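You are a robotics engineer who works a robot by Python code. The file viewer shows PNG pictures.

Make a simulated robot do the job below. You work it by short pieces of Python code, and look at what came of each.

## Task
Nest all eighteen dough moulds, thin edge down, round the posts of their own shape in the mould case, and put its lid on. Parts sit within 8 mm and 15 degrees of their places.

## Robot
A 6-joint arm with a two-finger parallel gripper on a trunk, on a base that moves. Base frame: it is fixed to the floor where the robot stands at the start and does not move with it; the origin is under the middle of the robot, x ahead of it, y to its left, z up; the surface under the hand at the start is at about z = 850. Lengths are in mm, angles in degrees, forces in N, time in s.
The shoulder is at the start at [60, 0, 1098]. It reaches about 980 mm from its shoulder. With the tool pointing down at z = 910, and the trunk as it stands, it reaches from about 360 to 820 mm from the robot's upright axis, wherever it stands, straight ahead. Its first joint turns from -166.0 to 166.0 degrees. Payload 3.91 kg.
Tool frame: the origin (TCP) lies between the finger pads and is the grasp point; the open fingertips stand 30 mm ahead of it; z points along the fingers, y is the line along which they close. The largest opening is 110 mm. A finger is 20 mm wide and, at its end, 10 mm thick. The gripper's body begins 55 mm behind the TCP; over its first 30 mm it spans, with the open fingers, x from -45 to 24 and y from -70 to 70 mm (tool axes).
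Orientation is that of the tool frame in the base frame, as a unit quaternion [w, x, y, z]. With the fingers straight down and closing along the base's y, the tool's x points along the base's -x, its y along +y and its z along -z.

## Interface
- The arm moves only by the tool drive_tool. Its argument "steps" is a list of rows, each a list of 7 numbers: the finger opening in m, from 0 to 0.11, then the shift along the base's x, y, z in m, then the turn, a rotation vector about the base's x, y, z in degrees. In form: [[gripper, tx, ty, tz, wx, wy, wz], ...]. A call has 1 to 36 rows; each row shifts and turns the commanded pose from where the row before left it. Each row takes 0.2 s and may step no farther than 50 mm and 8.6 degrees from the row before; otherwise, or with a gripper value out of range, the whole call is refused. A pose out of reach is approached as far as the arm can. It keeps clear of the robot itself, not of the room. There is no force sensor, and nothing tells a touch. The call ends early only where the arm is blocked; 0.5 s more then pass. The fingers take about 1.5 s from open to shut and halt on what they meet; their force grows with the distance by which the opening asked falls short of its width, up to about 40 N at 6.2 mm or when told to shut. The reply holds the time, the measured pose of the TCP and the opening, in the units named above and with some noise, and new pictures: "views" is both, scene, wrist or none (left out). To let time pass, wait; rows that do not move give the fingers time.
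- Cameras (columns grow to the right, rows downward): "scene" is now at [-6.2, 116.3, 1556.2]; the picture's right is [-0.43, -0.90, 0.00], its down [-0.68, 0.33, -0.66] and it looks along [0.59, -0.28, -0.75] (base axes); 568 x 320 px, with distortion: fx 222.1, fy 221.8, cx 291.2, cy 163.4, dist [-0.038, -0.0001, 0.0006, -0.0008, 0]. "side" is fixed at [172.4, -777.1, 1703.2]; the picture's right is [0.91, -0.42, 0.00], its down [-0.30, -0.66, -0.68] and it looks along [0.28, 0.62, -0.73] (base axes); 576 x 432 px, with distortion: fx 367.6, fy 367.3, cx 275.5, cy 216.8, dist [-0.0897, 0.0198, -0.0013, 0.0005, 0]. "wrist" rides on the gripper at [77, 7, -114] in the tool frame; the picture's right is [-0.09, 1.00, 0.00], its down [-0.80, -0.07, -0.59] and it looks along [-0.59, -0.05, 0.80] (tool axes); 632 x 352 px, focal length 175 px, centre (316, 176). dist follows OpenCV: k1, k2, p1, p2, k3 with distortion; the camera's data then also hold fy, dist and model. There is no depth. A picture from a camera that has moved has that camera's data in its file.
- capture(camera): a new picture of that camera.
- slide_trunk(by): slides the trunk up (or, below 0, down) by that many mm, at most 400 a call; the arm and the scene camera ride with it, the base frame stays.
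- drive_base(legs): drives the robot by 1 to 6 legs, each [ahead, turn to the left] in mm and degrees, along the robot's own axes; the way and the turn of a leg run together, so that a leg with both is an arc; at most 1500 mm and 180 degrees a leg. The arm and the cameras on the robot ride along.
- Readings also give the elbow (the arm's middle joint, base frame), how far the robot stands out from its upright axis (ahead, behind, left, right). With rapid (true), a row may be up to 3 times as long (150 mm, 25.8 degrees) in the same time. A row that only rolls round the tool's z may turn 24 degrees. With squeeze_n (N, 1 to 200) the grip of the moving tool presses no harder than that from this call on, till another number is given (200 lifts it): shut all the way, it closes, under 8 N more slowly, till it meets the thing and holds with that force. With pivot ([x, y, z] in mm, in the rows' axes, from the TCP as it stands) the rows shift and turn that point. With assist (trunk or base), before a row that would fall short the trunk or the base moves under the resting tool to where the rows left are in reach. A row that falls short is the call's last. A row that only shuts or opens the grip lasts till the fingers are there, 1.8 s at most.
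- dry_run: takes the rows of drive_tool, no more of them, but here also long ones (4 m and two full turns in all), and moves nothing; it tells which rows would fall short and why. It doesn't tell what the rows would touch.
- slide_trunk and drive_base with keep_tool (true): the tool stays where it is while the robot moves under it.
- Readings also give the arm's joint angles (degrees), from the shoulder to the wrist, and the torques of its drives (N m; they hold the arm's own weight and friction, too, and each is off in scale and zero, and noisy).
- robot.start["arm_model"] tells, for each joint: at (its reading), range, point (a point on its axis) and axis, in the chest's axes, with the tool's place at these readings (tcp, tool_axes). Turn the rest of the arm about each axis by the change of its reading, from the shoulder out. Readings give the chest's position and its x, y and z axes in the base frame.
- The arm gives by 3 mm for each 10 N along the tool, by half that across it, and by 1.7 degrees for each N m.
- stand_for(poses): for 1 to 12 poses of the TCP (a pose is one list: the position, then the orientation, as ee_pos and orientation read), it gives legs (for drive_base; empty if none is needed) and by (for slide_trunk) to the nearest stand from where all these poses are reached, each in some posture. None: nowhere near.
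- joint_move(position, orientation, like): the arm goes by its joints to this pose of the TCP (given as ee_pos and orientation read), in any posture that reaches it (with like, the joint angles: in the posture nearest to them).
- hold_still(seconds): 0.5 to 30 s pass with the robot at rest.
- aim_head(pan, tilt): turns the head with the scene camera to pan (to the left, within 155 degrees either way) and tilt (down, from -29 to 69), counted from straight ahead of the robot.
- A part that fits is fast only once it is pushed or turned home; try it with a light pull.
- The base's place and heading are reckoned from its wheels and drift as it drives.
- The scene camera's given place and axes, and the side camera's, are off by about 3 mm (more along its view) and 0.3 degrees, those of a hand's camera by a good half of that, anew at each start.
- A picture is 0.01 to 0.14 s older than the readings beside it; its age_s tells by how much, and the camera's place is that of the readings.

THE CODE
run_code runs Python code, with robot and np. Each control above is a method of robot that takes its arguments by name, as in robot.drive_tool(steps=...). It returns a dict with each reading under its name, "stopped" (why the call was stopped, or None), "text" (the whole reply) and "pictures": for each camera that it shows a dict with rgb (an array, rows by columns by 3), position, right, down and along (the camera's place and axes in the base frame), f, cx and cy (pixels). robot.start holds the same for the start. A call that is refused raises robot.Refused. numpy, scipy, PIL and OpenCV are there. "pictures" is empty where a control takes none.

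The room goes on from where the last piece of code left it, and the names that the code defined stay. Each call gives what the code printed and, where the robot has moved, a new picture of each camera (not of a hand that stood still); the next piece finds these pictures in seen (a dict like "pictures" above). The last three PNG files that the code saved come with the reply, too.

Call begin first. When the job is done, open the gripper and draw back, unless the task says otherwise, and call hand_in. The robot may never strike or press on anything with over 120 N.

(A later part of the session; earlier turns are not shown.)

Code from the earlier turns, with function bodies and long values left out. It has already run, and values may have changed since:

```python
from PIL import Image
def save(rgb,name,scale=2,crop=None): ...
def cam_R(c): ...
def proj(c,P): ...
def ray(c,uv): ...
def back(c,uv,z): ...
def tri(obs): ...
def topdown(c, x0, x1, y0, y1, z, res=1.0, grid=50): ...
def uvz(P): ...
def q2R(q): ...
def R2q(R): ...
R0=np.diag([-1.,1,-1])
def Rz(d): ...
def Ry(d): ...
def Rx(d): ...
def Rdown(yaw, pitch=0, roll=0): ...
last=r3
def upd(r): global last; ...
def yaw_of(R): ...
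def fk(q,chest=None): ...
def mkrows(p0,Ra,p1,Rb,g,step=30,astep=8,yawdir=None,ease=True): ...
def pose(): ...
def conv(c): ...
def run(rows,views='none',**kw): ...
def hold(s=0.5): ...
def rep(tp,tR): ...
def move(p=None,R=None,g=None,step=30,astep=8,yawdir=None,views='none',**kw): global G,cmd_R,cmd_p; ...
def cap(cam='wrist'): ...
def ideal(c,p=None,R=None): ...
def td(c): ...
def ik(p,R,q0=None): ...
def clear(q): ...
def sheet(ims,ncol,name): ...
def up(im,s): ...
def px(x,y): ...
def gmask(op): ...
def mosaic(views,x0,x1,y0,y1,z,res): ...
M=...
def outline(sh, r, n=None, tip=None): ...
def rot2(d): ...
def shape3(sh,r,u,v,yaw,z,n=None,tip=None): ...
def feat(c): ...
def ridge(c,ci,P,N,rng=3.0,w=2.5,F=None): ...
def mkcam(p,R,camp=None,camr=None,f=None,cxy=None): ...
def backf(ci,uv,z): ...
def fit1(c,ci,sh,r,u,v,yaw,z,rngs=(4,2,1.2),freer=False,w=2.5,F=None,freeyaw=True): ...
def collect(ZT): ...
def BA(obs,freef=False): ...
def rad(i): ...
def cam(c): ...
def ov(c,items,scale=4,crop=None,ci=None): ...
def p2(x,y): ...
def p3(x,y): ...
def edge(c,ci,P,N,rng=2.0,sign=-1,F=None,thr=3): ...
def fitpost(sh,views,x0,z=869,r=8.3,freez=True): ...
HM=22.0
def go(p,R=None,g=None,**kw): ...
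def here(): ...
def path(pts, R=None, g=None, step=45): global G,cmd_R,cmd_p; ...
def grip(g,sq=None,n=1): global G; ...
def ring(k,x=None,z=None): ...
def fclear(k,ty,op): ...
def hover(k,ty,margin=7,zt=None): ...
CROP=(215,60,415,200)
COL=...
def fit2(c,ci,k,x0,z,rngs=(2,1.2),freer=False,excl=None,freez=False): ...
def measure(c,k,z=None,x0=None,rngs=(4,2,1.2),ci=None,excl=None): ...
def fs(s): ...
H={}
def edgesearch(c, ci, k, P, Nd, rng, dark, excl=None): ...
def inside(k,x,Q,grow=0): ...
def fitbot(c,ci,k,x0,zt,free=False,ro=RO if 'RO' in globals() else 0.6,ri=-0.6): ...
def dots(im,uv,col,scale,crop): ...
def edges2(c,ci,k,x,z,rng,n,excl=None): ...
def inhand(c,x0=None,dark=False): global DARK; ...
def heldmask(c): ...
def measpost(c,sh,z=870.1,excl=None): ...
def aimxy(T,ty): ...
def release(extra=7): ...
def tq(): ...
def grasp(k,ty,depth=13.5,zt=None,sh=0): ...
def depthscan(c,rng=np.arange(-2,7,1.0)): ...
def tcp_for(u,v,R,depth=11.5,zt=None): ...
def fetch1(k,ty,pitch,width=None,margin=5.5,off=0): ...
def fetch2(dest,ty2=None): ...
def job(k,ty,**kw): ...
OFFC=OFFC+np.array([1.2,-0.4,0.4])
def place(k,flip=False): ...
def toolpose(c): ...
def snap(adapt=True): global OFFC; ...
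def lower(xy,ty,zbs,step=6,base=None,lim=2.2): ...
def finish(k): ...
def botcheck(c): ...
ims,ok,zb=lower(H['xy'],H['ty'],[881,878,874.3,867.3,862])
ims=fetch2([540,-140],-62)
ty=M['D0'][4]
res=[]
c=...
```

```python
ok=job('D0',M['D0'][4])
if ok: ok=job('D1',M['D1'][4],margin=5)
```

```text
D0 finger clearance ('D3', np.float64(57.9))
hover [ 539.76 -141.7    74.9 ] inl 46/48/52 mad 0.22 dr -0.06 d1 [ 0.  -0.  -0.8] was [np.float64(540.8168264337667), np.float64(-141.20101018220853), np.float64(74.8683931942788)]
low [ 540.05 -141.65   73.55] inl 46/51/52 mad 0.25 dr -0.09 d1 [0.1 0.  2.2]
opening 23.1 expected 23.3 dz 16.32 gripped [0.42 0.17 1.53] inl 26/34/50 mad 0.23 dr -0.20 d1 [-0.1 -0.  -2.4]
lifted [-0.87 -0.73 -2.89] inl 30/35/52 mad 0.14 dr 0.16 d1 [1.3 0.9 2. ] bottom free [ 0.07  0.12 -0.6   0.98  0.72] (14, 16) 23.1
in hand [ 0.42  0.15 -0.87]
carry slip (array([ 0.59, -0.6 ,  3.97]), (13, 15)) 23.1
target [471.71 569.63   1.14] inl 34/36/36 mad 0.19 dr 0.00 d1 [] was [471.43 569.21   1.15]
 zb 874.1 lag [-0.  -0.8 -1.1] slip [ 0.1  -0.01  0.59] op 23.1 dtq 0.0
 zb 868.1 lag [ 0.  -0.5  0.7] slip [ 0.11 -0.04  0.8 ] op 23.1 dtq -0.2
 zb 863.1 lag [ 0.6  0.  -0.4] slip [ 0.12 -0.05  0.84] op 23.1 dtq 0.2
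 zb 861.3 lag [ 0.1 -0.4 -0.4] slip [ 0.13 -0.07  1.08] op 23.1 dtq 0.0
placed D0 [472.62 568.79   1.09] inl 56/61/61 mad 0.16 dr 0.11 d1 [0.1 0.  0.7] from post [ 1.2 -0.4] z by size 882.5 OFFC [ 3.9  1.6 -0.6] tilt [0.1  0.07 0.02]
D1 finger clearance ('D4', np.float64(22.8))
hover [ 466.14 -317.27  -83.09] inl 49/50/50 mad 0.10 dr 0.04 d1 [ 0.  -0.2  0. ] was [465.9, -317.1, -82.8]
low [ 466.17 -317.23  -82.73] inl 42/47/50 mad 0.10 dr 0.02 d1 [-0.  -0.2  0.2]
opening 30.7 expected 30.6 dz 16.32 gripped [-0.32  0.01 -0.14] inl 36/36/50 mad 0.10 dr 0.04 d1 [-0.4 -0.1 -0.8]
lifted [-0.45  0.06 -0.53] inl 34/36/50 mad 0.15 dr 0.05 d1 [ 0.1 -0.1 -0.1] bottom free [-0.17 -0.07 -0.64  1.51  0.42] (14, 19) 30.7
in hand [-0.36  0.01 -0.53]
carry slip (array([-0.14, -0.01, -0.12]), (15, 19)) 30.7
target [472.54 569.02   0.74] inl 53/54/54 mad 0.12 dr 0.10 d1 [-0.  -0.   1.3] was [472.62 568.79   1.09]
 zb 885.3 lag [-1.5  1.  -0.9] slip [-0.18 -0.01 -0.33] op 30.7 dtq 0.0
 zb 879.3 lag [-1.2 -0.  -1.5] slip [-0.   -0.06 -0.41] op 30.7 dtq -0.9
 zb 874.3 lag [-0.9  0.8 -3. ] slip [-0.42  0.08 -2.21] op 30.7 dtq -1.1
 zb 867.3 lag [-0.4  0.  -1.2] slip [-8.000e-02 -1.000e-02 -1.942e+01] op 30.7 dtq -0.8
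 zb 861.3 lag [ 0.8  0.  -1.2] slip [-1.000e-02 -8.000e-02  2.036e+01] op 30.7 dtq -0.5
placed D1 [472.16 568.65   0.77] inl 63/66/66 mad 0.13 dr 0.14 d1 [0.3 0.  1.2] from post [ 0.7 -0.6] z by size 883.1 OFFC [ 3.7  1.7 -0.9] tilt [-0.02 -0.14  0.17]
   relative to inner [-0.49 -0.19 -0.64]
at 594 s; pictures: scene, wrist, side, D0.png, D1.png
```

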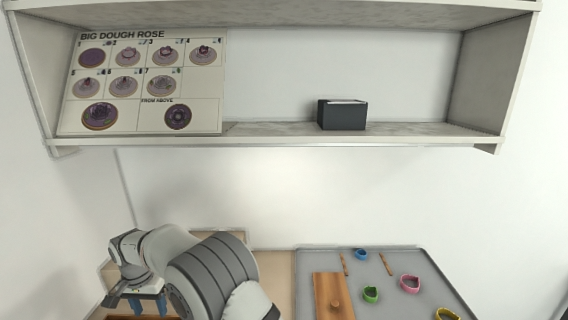

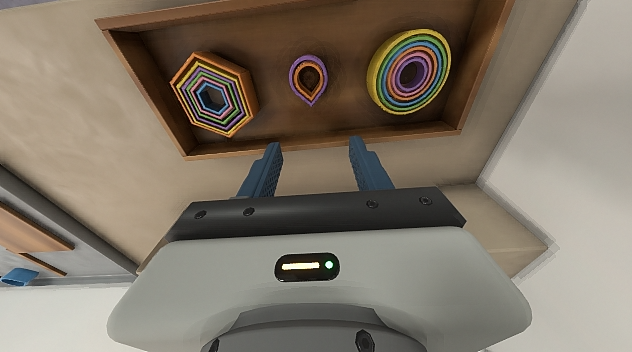

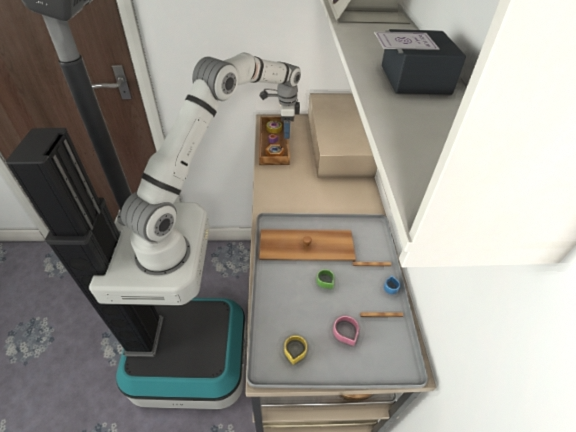

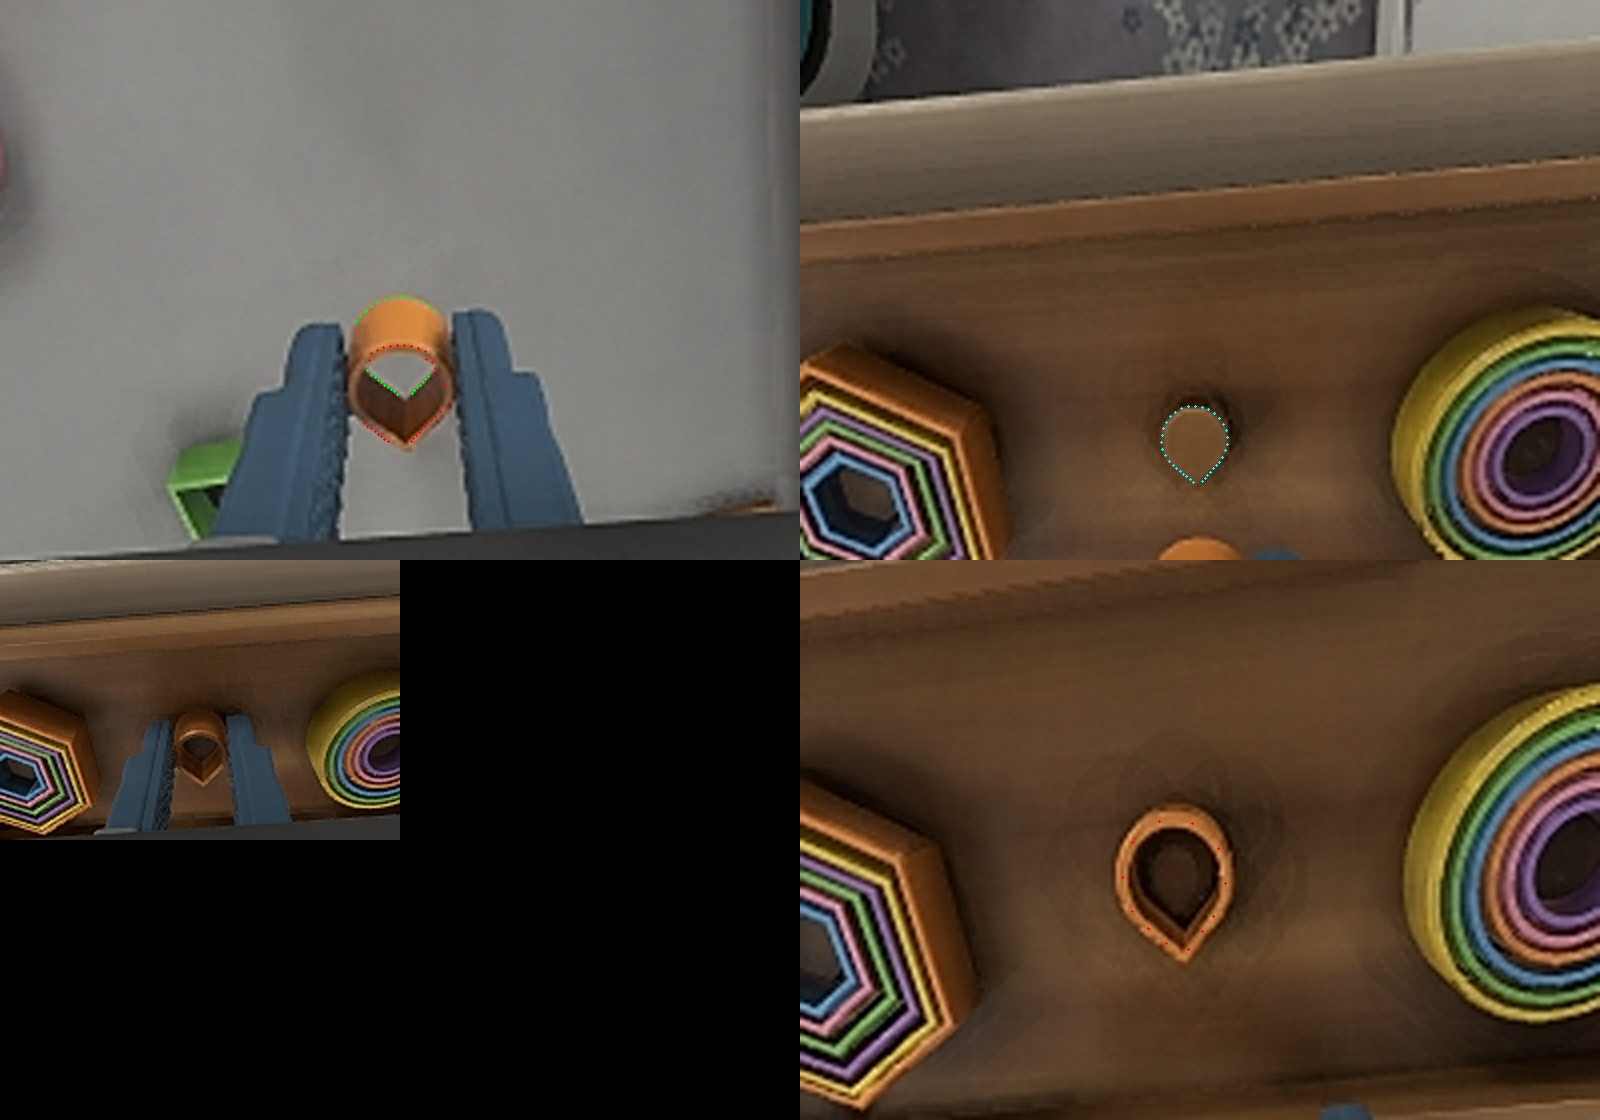

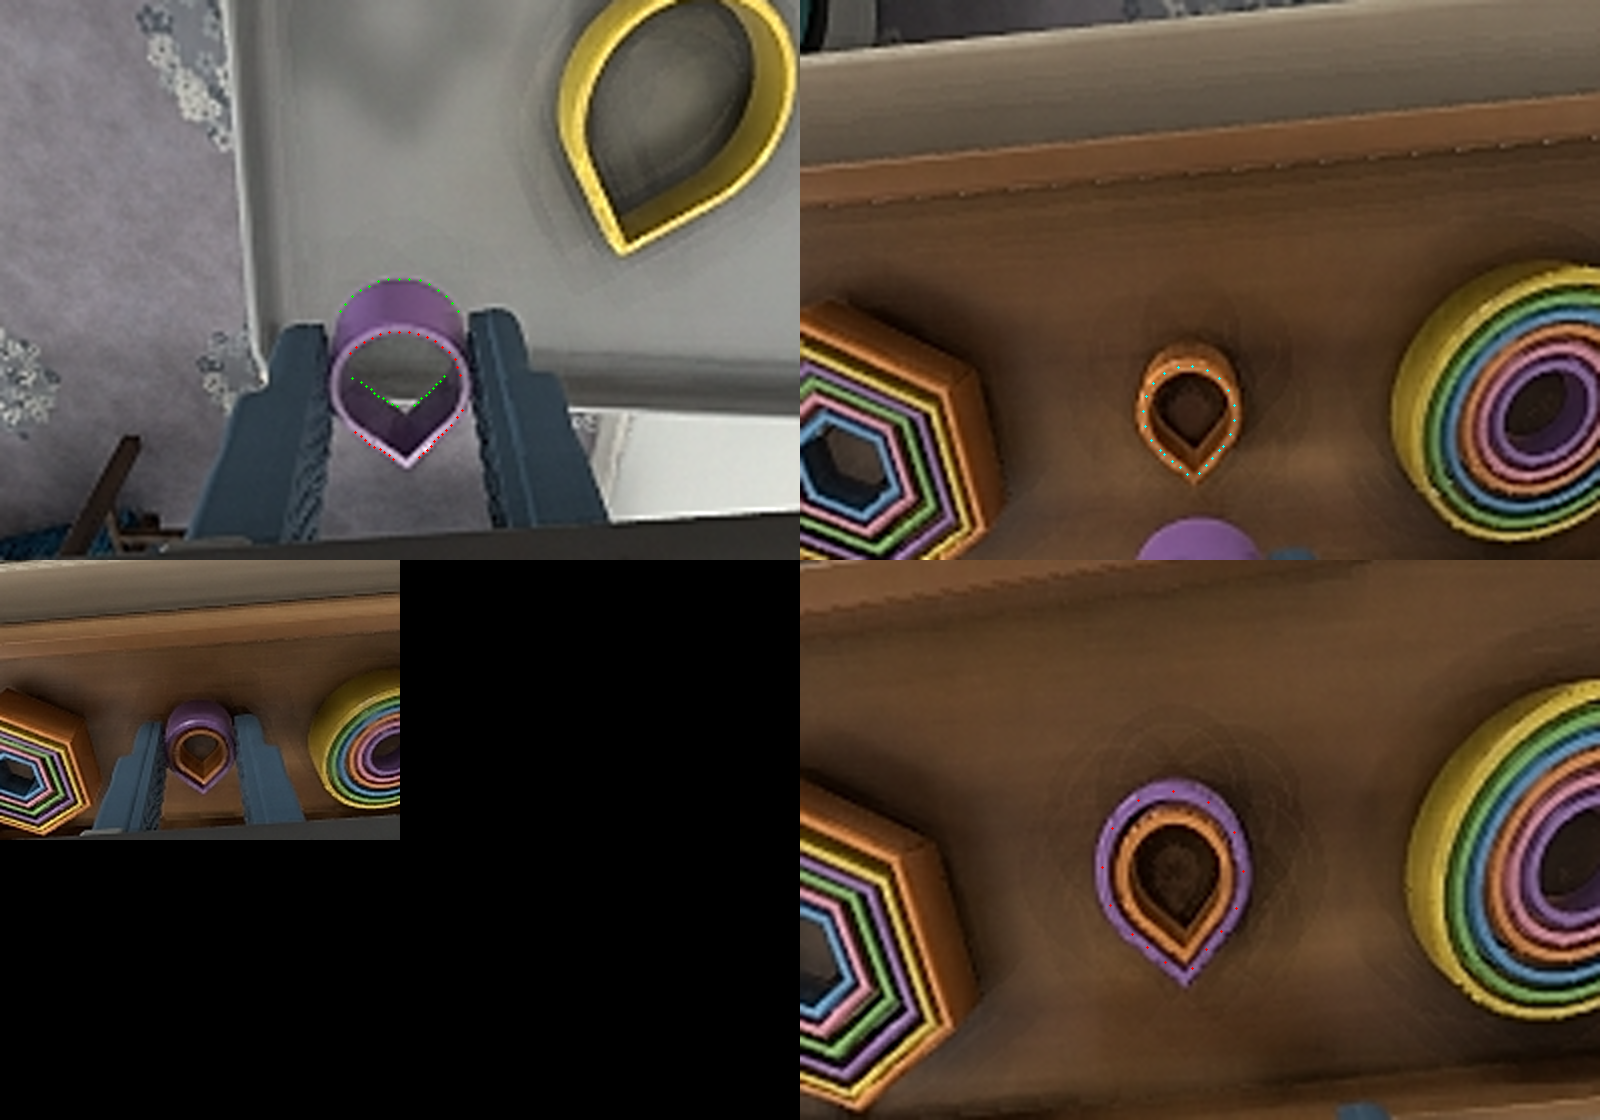

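```python
Image.fromarray(fetch1('D2',-7.3,22,width=45.9,margin=5.5,off=3.9)).save('a.png'); print(np.round(OFFC,1))
```

```text
finger clearance ('D5', np.float64(121.5))
[12. 33.  0. 92.  3. 33. -6.] 0.0 {'shelf': 71, 'back': 56, 'left': 795}
hover [799.54 -99.5   83.33] inl 58/60/61 mad 0.10 dr 0.02 d1 [-0.3  0.1 -1.6] was [798.4, -99.4, 82.7]
[ 3.6  1.9 -1.3]
at 602 s; pictures: scene, wrist, side, a.png
```

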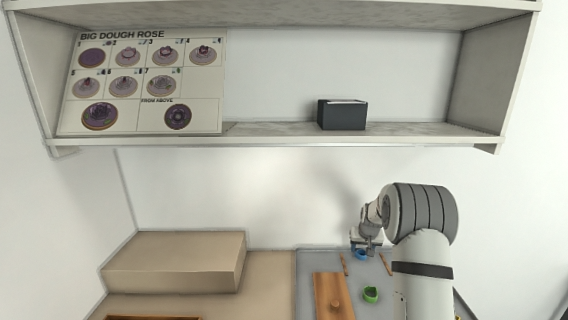

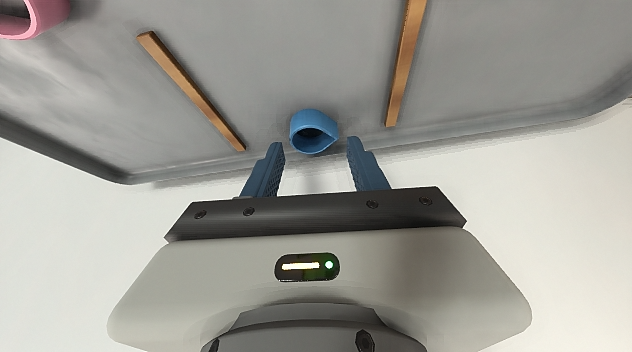

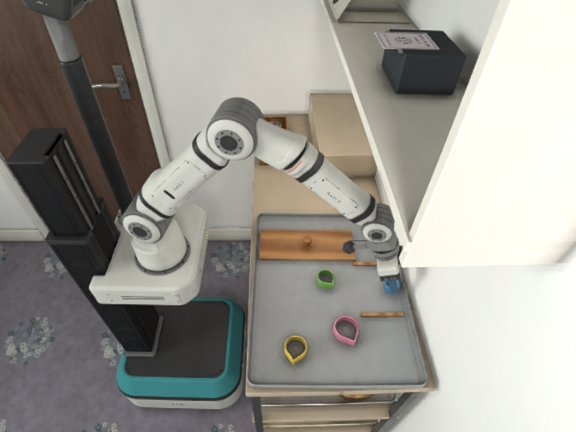

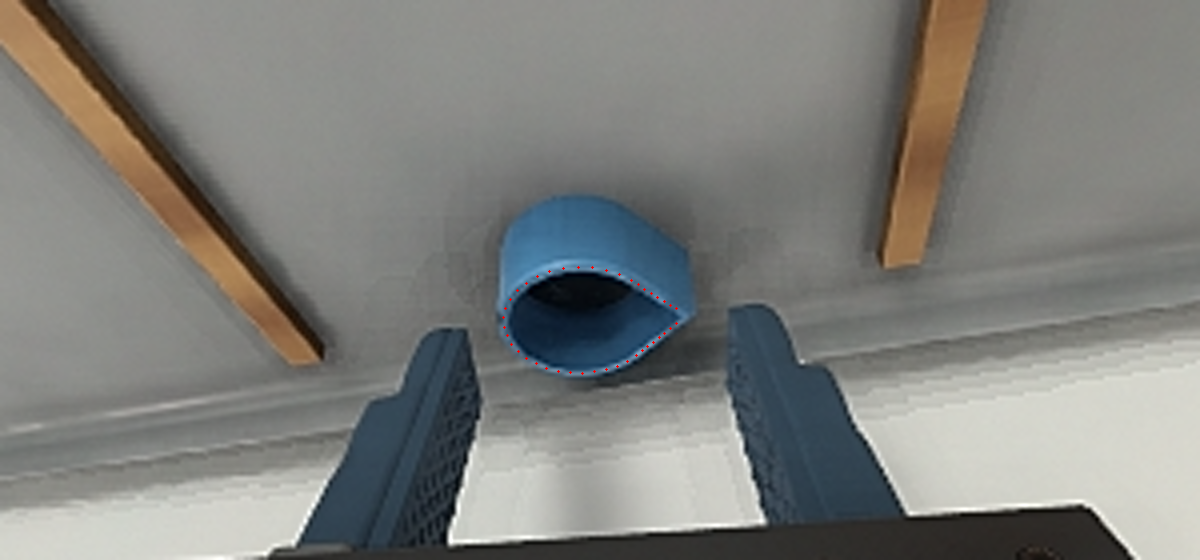

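```python
k='D2'; m=M[k]; R=Rdown(H['ty'],H['pitch']); o=H['o']
p=tcp_for(m[2]+o[0]-0.5,m[3]+o[1],R); go(p+[0,0,22]); b=tq(); go(p,step=8); move(); print('dtq',round(tq()-b,1),np.round(pose()[0]-p,1))
op=grip(0,14); op=grip(0,14,2); print('opening',op); c1=cap()
go(p+[0,0,5],step=3); c2=snap(); print(last['opening'])
if abs(last['opening']-45.5)<2:
    p2=p+[-100,-12,0]
    go(p2+[0,0,5],step=15); c3=snap(); b=tq(); print(last['opening'])
    for dz in (2,0.5,-0.5):
        go(p2+[0,0,dz],step=4); move(); print(' dz',dz,'dtq',round(tq()-b,1))
        if tq()-b>1.3: break
    grip(op+11,None,3); go(p2+[0,0,25],step=12); c4=snap()
    M[k][2:4]=[m[2]-100,m[3]-12]
    s=measure(c4,k); print('set down',fs(s)); M[k][2:5]=[float(a) for a in s['x'][:3]]
    go(p2+[0,0,55])
    sheet([ov(c,[],4,CROP) for c in(c1,c2,c3)]+[ov(c4,[(ring(k),(255,0,0))],4,CROP)],2,'a.png')
else: sheet([ov(c,[],4,CROP) for c in(c1,c2)],2,'a.png')
```

```text
dtq -1.1 [-0.1 -0.6 -1.3]
opening 45.6
45.6
45.6
 dz 2 dtq -0.8
 dz 0.5 dtq -0.6
 dz -0.5 dtq -0.8
set down [ 700.21 -111.29   83.32] inl 45/48/61 mad 0.14 dr -0.07 d1 [-0.4 -0.  -2.1]
at 615 s; pictures: scene, wrist, side, a.png
```

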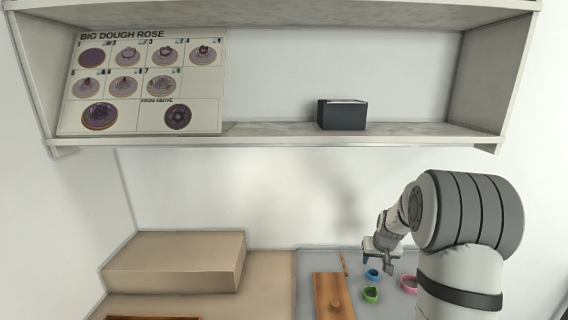

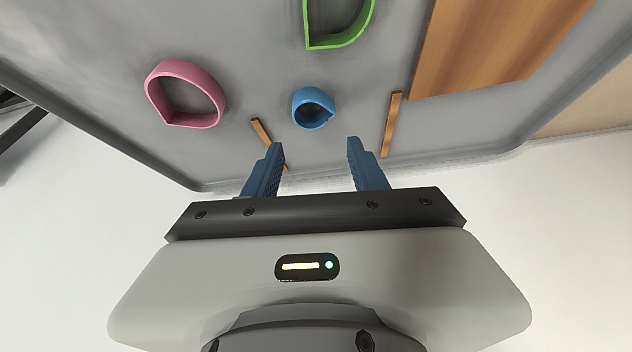

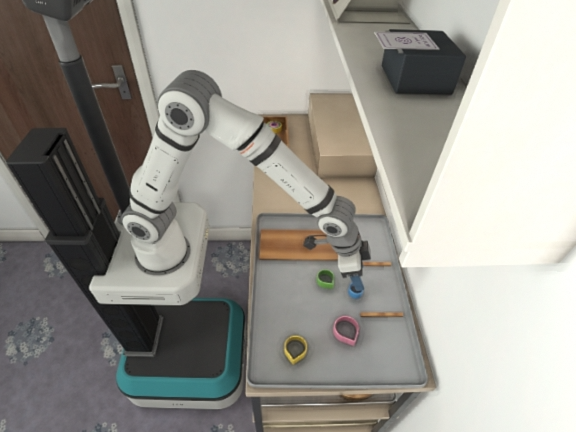

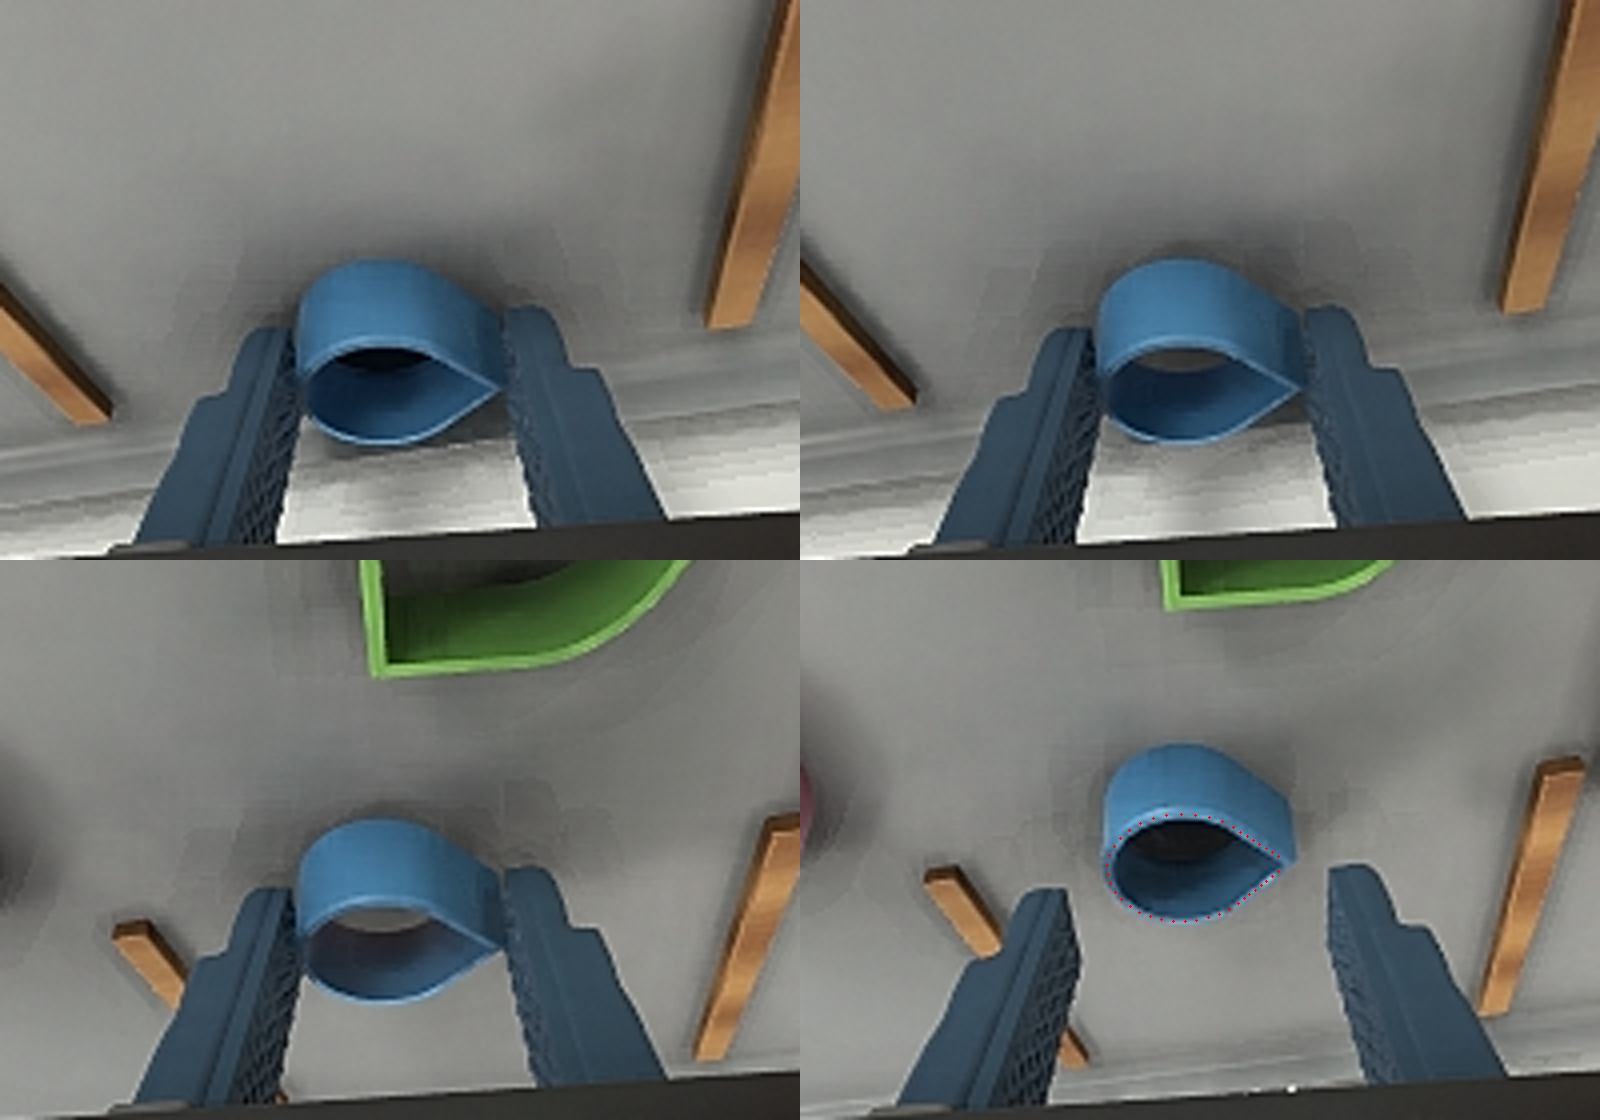

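```python
ok=job('D2',82.7,margin=6)
if ok: ok=job('D3',M['D3'][4],margin=6)
```

```text
D2 finger clearance ('D3', np.float64(25.2))
hover [ 699.11 -112.48   84.68] inl 53/64/64 mad 0.19 dr -0.22 d1 [ 0.2  0.2 -3.2] was [700.2078645170703, -111.28590077753495, 83.32093538788811]
low [ 698.52 -113.07   82.48] inl 54/63/63 mad 0.13 dr -0.70 d1 [0.3 0.8 0.9]
opening 37.4 expected 37.8 dz 16.12 gripped [-1.13  0.17  0.14] inl 33/44/64 mad 0.18 dr -0.48 d1 [ 1.7 -0.1 -1.1]
lifted [-1.27  0.08  0.58] inl 33/44/64 mad 0.21 dr -0.01 d1 [ 2.   0.  -1.2] bottom free [ 1.16  0.09 -0.58  1.6   0.19] (19, 28) 37.4
in hand [-1.13  0.09  0.14]
carry slip (array([ 1.92, -0.  , -0.38]), (19, 28)) 37.4
target [ 4.7158e+02  5.6873e+02 -3.0000e-02] inl 53/58/58 mad 0.17 dr -0.00 d1 [0.1 0.1 1.6] was [472.16 568.65   0.77]
   innermost [0.45 0.17]
 zb 885.3 lag [0.3 0.6 0.1] slip [ 1.91 -0.01 -0.25] op 37.4 dtq 0.0
CONTACT
at 632 s; pictures: scene, wrist, side, D2.png
```

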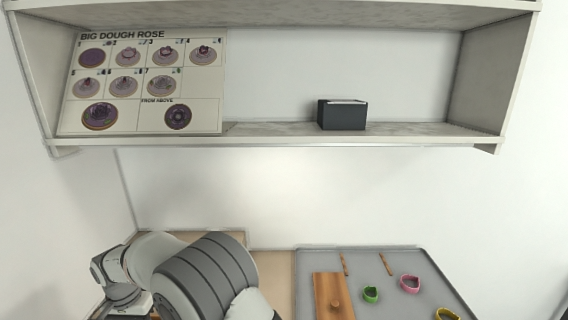

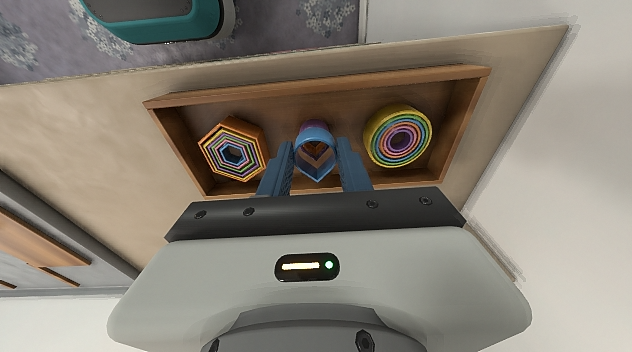

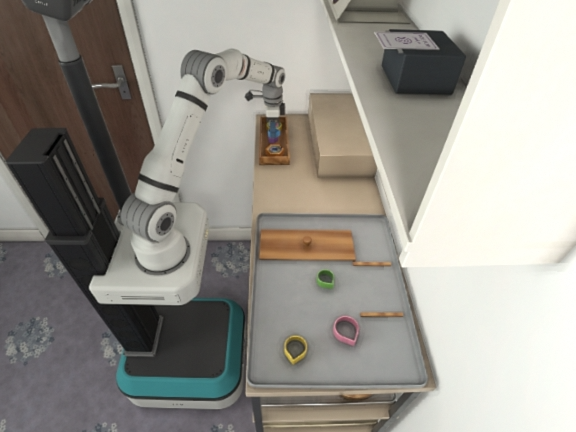

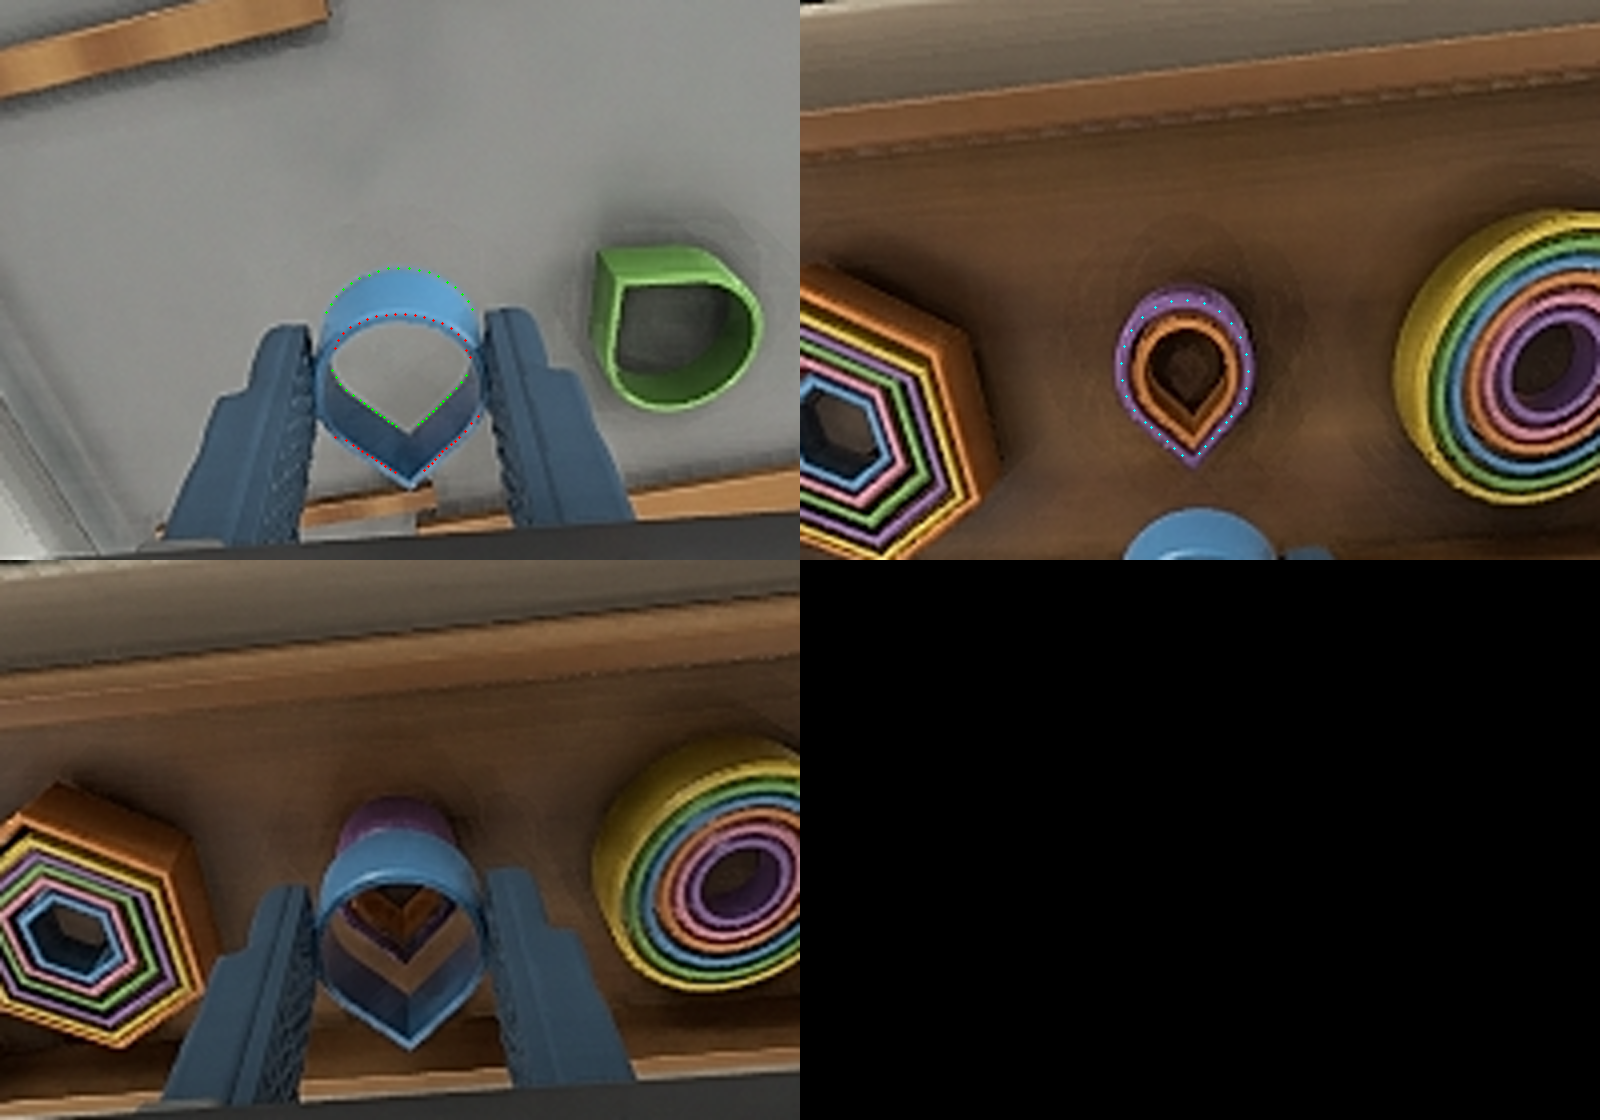

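```python
c=cap(); ci=mkcam(np.zeros(3),R0); x=np.array([0.5,0.09,-0.3])
s=fit1(c,ci,'D',rad(2),*x,-H['dz'],rngs=(2,1.2),freer=True); print(s)
s=fit2(c,ci,'D2',x,-H['dz']-.55,freer=True); print(s['x'],s['inl'],s['N'])
b=fitbot(c,ci,'D2',x,-H['dz'],False,1.25,.45); print(b['x'],b['mad'])
cr=(280,110,350,190)
Image.fromarray(ov(c,[(ring('D2',b['x'],-H['dz']),(255,0,0)),(shape3('D',rad(2)+1.25,*b['x'][:3],-H['dz']-HM)[0],(0,255,255))],12,cr,ci)).save('a.png')
```

```text
{'x': array([ 0.68284128,  0.0925606 ,  0.12198181, 17.86606108]), 'n': 28, 'N': 42, 'inl': 26, 'mad': 0.06684366603837988}
[ 1.72871351e+00 -1.07506968e-02  6.14476947e-01  1.77309199e+01
 -1.66710241e+01  8.10460617e-01] 42 64
[ 0.81530324  0.07295892 -0.15836438  1.25156387  0.45163453] 0.09618549226733009
at 632 s; pictures: a.png
```

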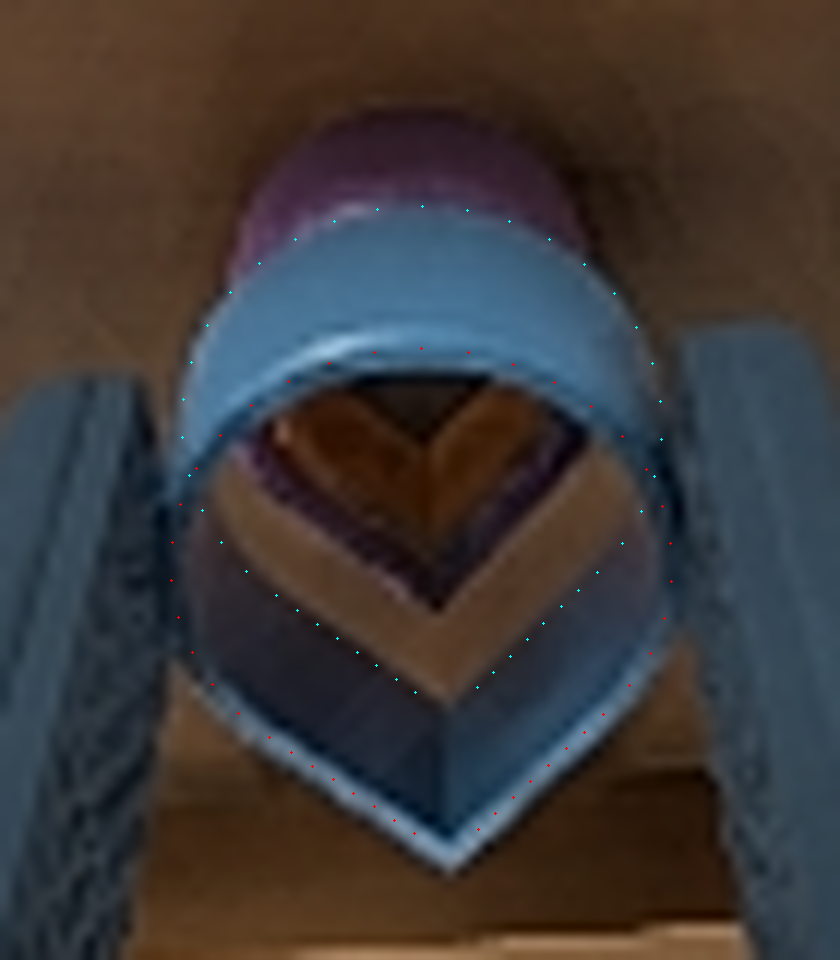

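```python
H['x']=np.array([0.78,0.08,-0.1]); H['ty']=H['T'][2]-H['x'][2]; H['xy']=aimxy(H['T'],H['ty'])
ims,ok,zb=lower(H['xy'],H['ty'],[885.3,883,879.3,874.3,867.3,861.3])
if ok: ims=[up(ims[-1],2),finish('D2')]
sheet(ims,2,'a.png')
_grasp=grasp
def grasp(k,ty,**kw):
    im=_grasp(k,ty,**kw); c=cap(); ci=mkcam(np.zeros(3),R0)
    b=fitbot(c,ci,k,H['x'],-H['dz'],False,1.25,.45); b=fitbot(c,ci,k,b['x'][:3],-H['dz'],False,1.25,.45)
    print('bottom',np.round(b['x'][:3],2),round(b['mad'],2),b['n'])
    if b['mad']<0.2: H['x'][:2]=b['x'][:2]; H['x'][2]=0.5*(H['x'][2]+b['x'][2])
    return im
```

```text
zb 885.3 lag [ 0.6  0.8 -0.2] slip [-0.   -0.06  0.06] op 37.4 dtq 0.0
 zb 883 lag [-1.6  0.8  0.5] slip [ 0.03  0.01 -0.08] op 37.4 dtq 0.0
 zb 879.3 lag [-0.2  1.1 -1. ] slip [-0.01 -0.    0.09] op 37.4 dtq -0.5
 zb 874.3 lag [ 0.5  0.9 -0.2] slip [-0.33  0.05  0.3 ] op 37.4 dtq 0.1
 zb 867.3 lag [0.4 1.3 0.4] slip [-0.15 -0.05 -3.15] op 37.4 dtq -0.1
 zb 861.3 lag [0.4 0.5 0.7] slip [ 0.01 -0.04  0.78] op 37.4 dtq -0.3
placed D2 [471.47 570.14   0.62] inl 80/80/80 mad 0.10 dr 0.20 d1 [0.1 0.  0.3] from post [0.  0.9] z by size 882.9 OFFC [ 3.1  1.8 -1.9] tilt [0.13 0.14 0.27]
   relative to inner [-0.05  0.81  1.08]
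at 642 s; pictures: scene, wrist, side, a.png
```

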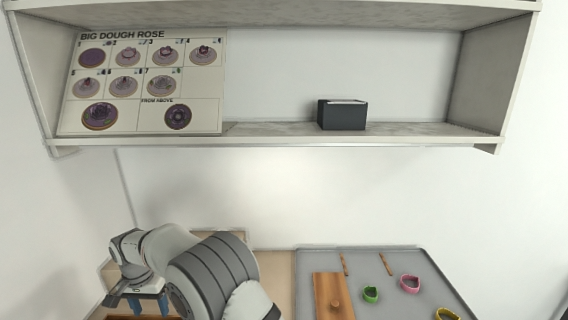

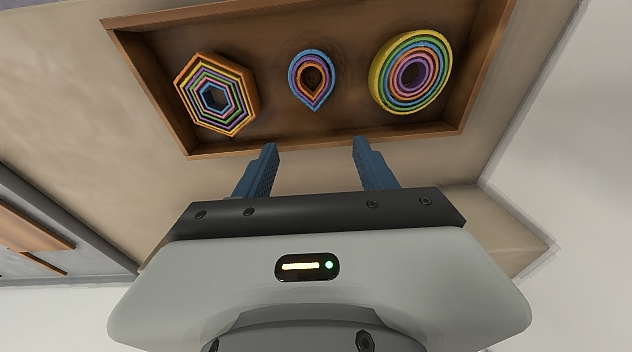

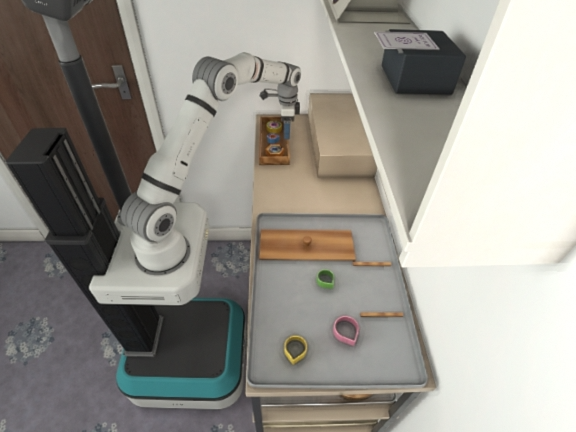

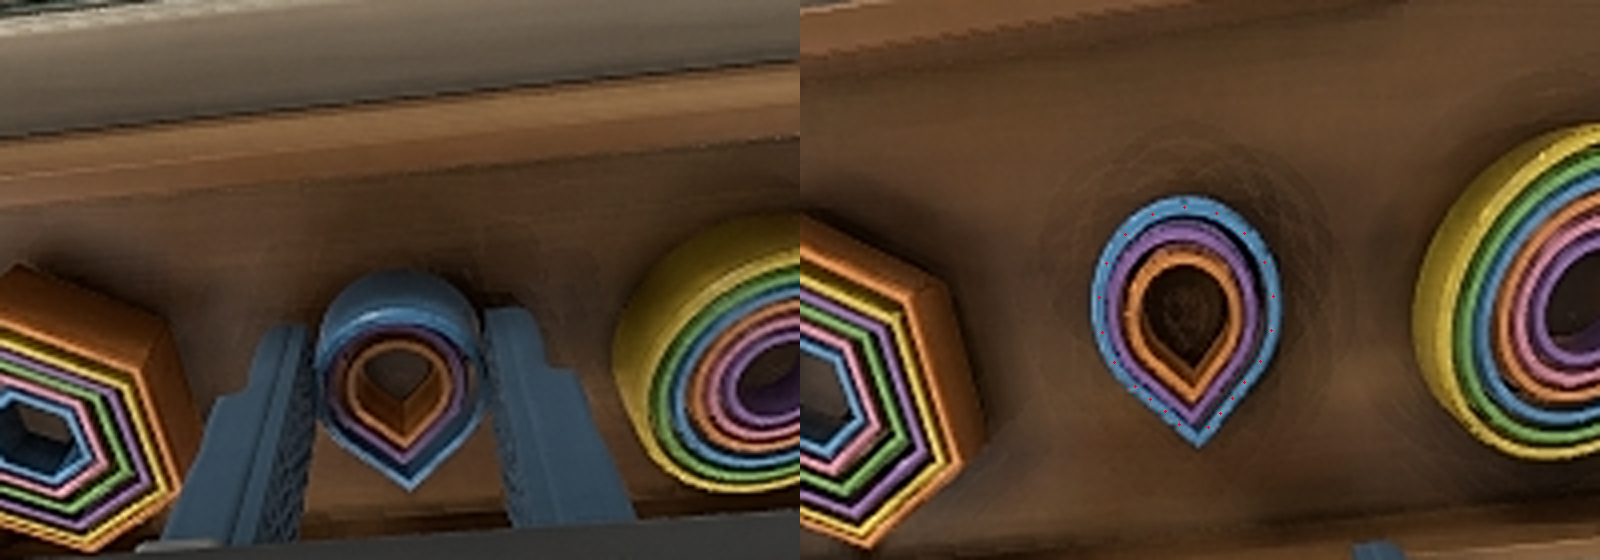

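```python
ok=job('D3',M['D3'][4],margin=6)
if ok: ok=job('D4',M['D4'][4],margin=6)
```

```text
D3 finger clearance ('D5', np.float64(103.6))
hover [620.99 -74.92 -53.5 ] inl 69/77/77 mad 0.11 dr -0.10 d1 [ 0.  -0.1  0.7] was [620.8, -75.1, -54.2]
low [621.6  -75.11 -54.43] inl 60/76/76 mad 0.19 dr -0.14 d1 [-0.1 -0.3  1.8]
opening 44.9 expected 45.0 dz 16.56 gripped [ 0.41  0.18 -2.9 ] inl 47/55/77 mad 0.13 dr -0.20 d1 [ 0.4 -0.1  1.9]
lifted [-0.17  0.95  0.08] inl 42/51/76 mad 0.07 dr 0.07 d1 [ 1.1 -0.9 -0.4] bottom free [ 1.18  0.03 -0.14  1.43  0.26] (22, 35) 44.9
in hand [ 0.41  0.18 -0.28]
bottom [ 0.97  0.09 -0.38] 0.08 (22, 34)
carry slip (array([-0.11, -0.04, -0.08]), (22, 34)) 44.9
target [4.7165e+02 5.6922e+02 1.1000e-01] inl 77/81/81 mad 0.08 dr 0.10 d1 [ 0.2 -0.   0.8] was [471.47 570.14   0.62]
   innermost [ 0.92 -0.68]
 zb 885.3 lag [ 0.2  0.6 -0.6] slip [-0.08 -0.15  0.58] op 44.9 dtq 0.0
 zb 879.3 lag [ 0.4  1.4 -0.3] slip [-0.2  -0.09 -0.37] op 44.9 dtq -0.7
 zb 874.3 lag [-0.5  0.6  0.2] slip [-0.41 -0.19 -6.02] op 44.9 dtq -0.2
 zb 867.3 lag [-1.1  0.5 -0.2] slip [-0.15 -0.09  1.5 ] op 44.9 dtq -0.6
 zb 861.3 lag [-1.   0.7 -0. ] slip [-0.24 -0.03  1.52] op 44.9 dtq -0.5
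placed D3 [471.51 569.39   1.  ] inl 93/93/93 mad 0.09 dr 0.06 d1 [0.1 0.  0.2] from post [0.1 0.2] z by size 881.4 OFFC [ 2.7  3.3 -1.8] tilt [ 0.18 -0.03  0.17]
   relative to inner [-0.26  0.08  0.11]
D4 finger clearance ('D5', np.float64(63.5))
hover [ 534.68 -271.76 -100.55] inl 96/96/96 mad 0.08 dr 0.03 d1 [ 0.1 -0.1 -0.1] was [533.6, -271.6, -100.7]
low [ 533.79 -271.45 -100.62] inl 88/92/96 mad 0.09 dr -0.14 d1 [ 0.1 -0.1 -0.1]
opening 51.8 expected 52.2 dz 16.49 gripped [-0.5   0.04 -0.31] inl 68/68/96 mad 0.06 dr -0.09 d1 [-0.2 -0.  -0.1]
lifted [-0.49  0.08 -0.27] inl 67/67/96 mad 0.08 dr -0.01 d1 [-0.  -0.  -0.1] bottom free [ 0.43 -0.07 -0.09  1.92 -0.28] (26, 46) 51.8
in hand [-0.5   0.04 -0.31]
bottom [-0.53  0.02 -0.39] 0.1 (26, 44)
carry slip (array([-0.15, -0.18,  0.64]), (26, 43)) 51.8
target [471.09 569.64   1.03] inl 91/91/91 mad 0.10 dr 0.18 d1 [0.2 0.  0.1] was [471.51 569.39   1.  ]
   innermost [ 0.97 -0.64]
 zb 885.3 lag [-0.2  0.8  0.6] slip [-0.1   0.    0.35] op 51.8 dtq 0.0
 zb 879.3 lag [ 0.4  0.8 -1. ] slip [-0.07  0.01  0.28] op 51.8 dtq 0.0
 zb 874.3 lag [1.2 0.2 0.7] slip [-0.08  0.    0.37] op 51.8 dtq -0.2
 zb 867.3 lag [-0.8 -0.4 -0.8] slip [-0.07  0.04  0.18] op 51.8 dtq -0.1
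 zb 861.3 lag [0.1 1.2 0.2] slip [-0.1   0.01  0.32] op 51.8 dtq -0.1
placed D4 [471.66 569.36   1.1 ] inl 109/109/109 mad 0.06 dr 0.14 d1 [0.1 0.1 0.2] from post [0.2 0.2] z by size 881.8 OFFC [ 2.2  4.3 -1.7] tilt [-0.04 -0.01  0.3 ]
   relative to inner [ 0.41 -0.04 -0.07]
at 697 s; pictures: scene, wrist, side, D3.png, D4.png
```

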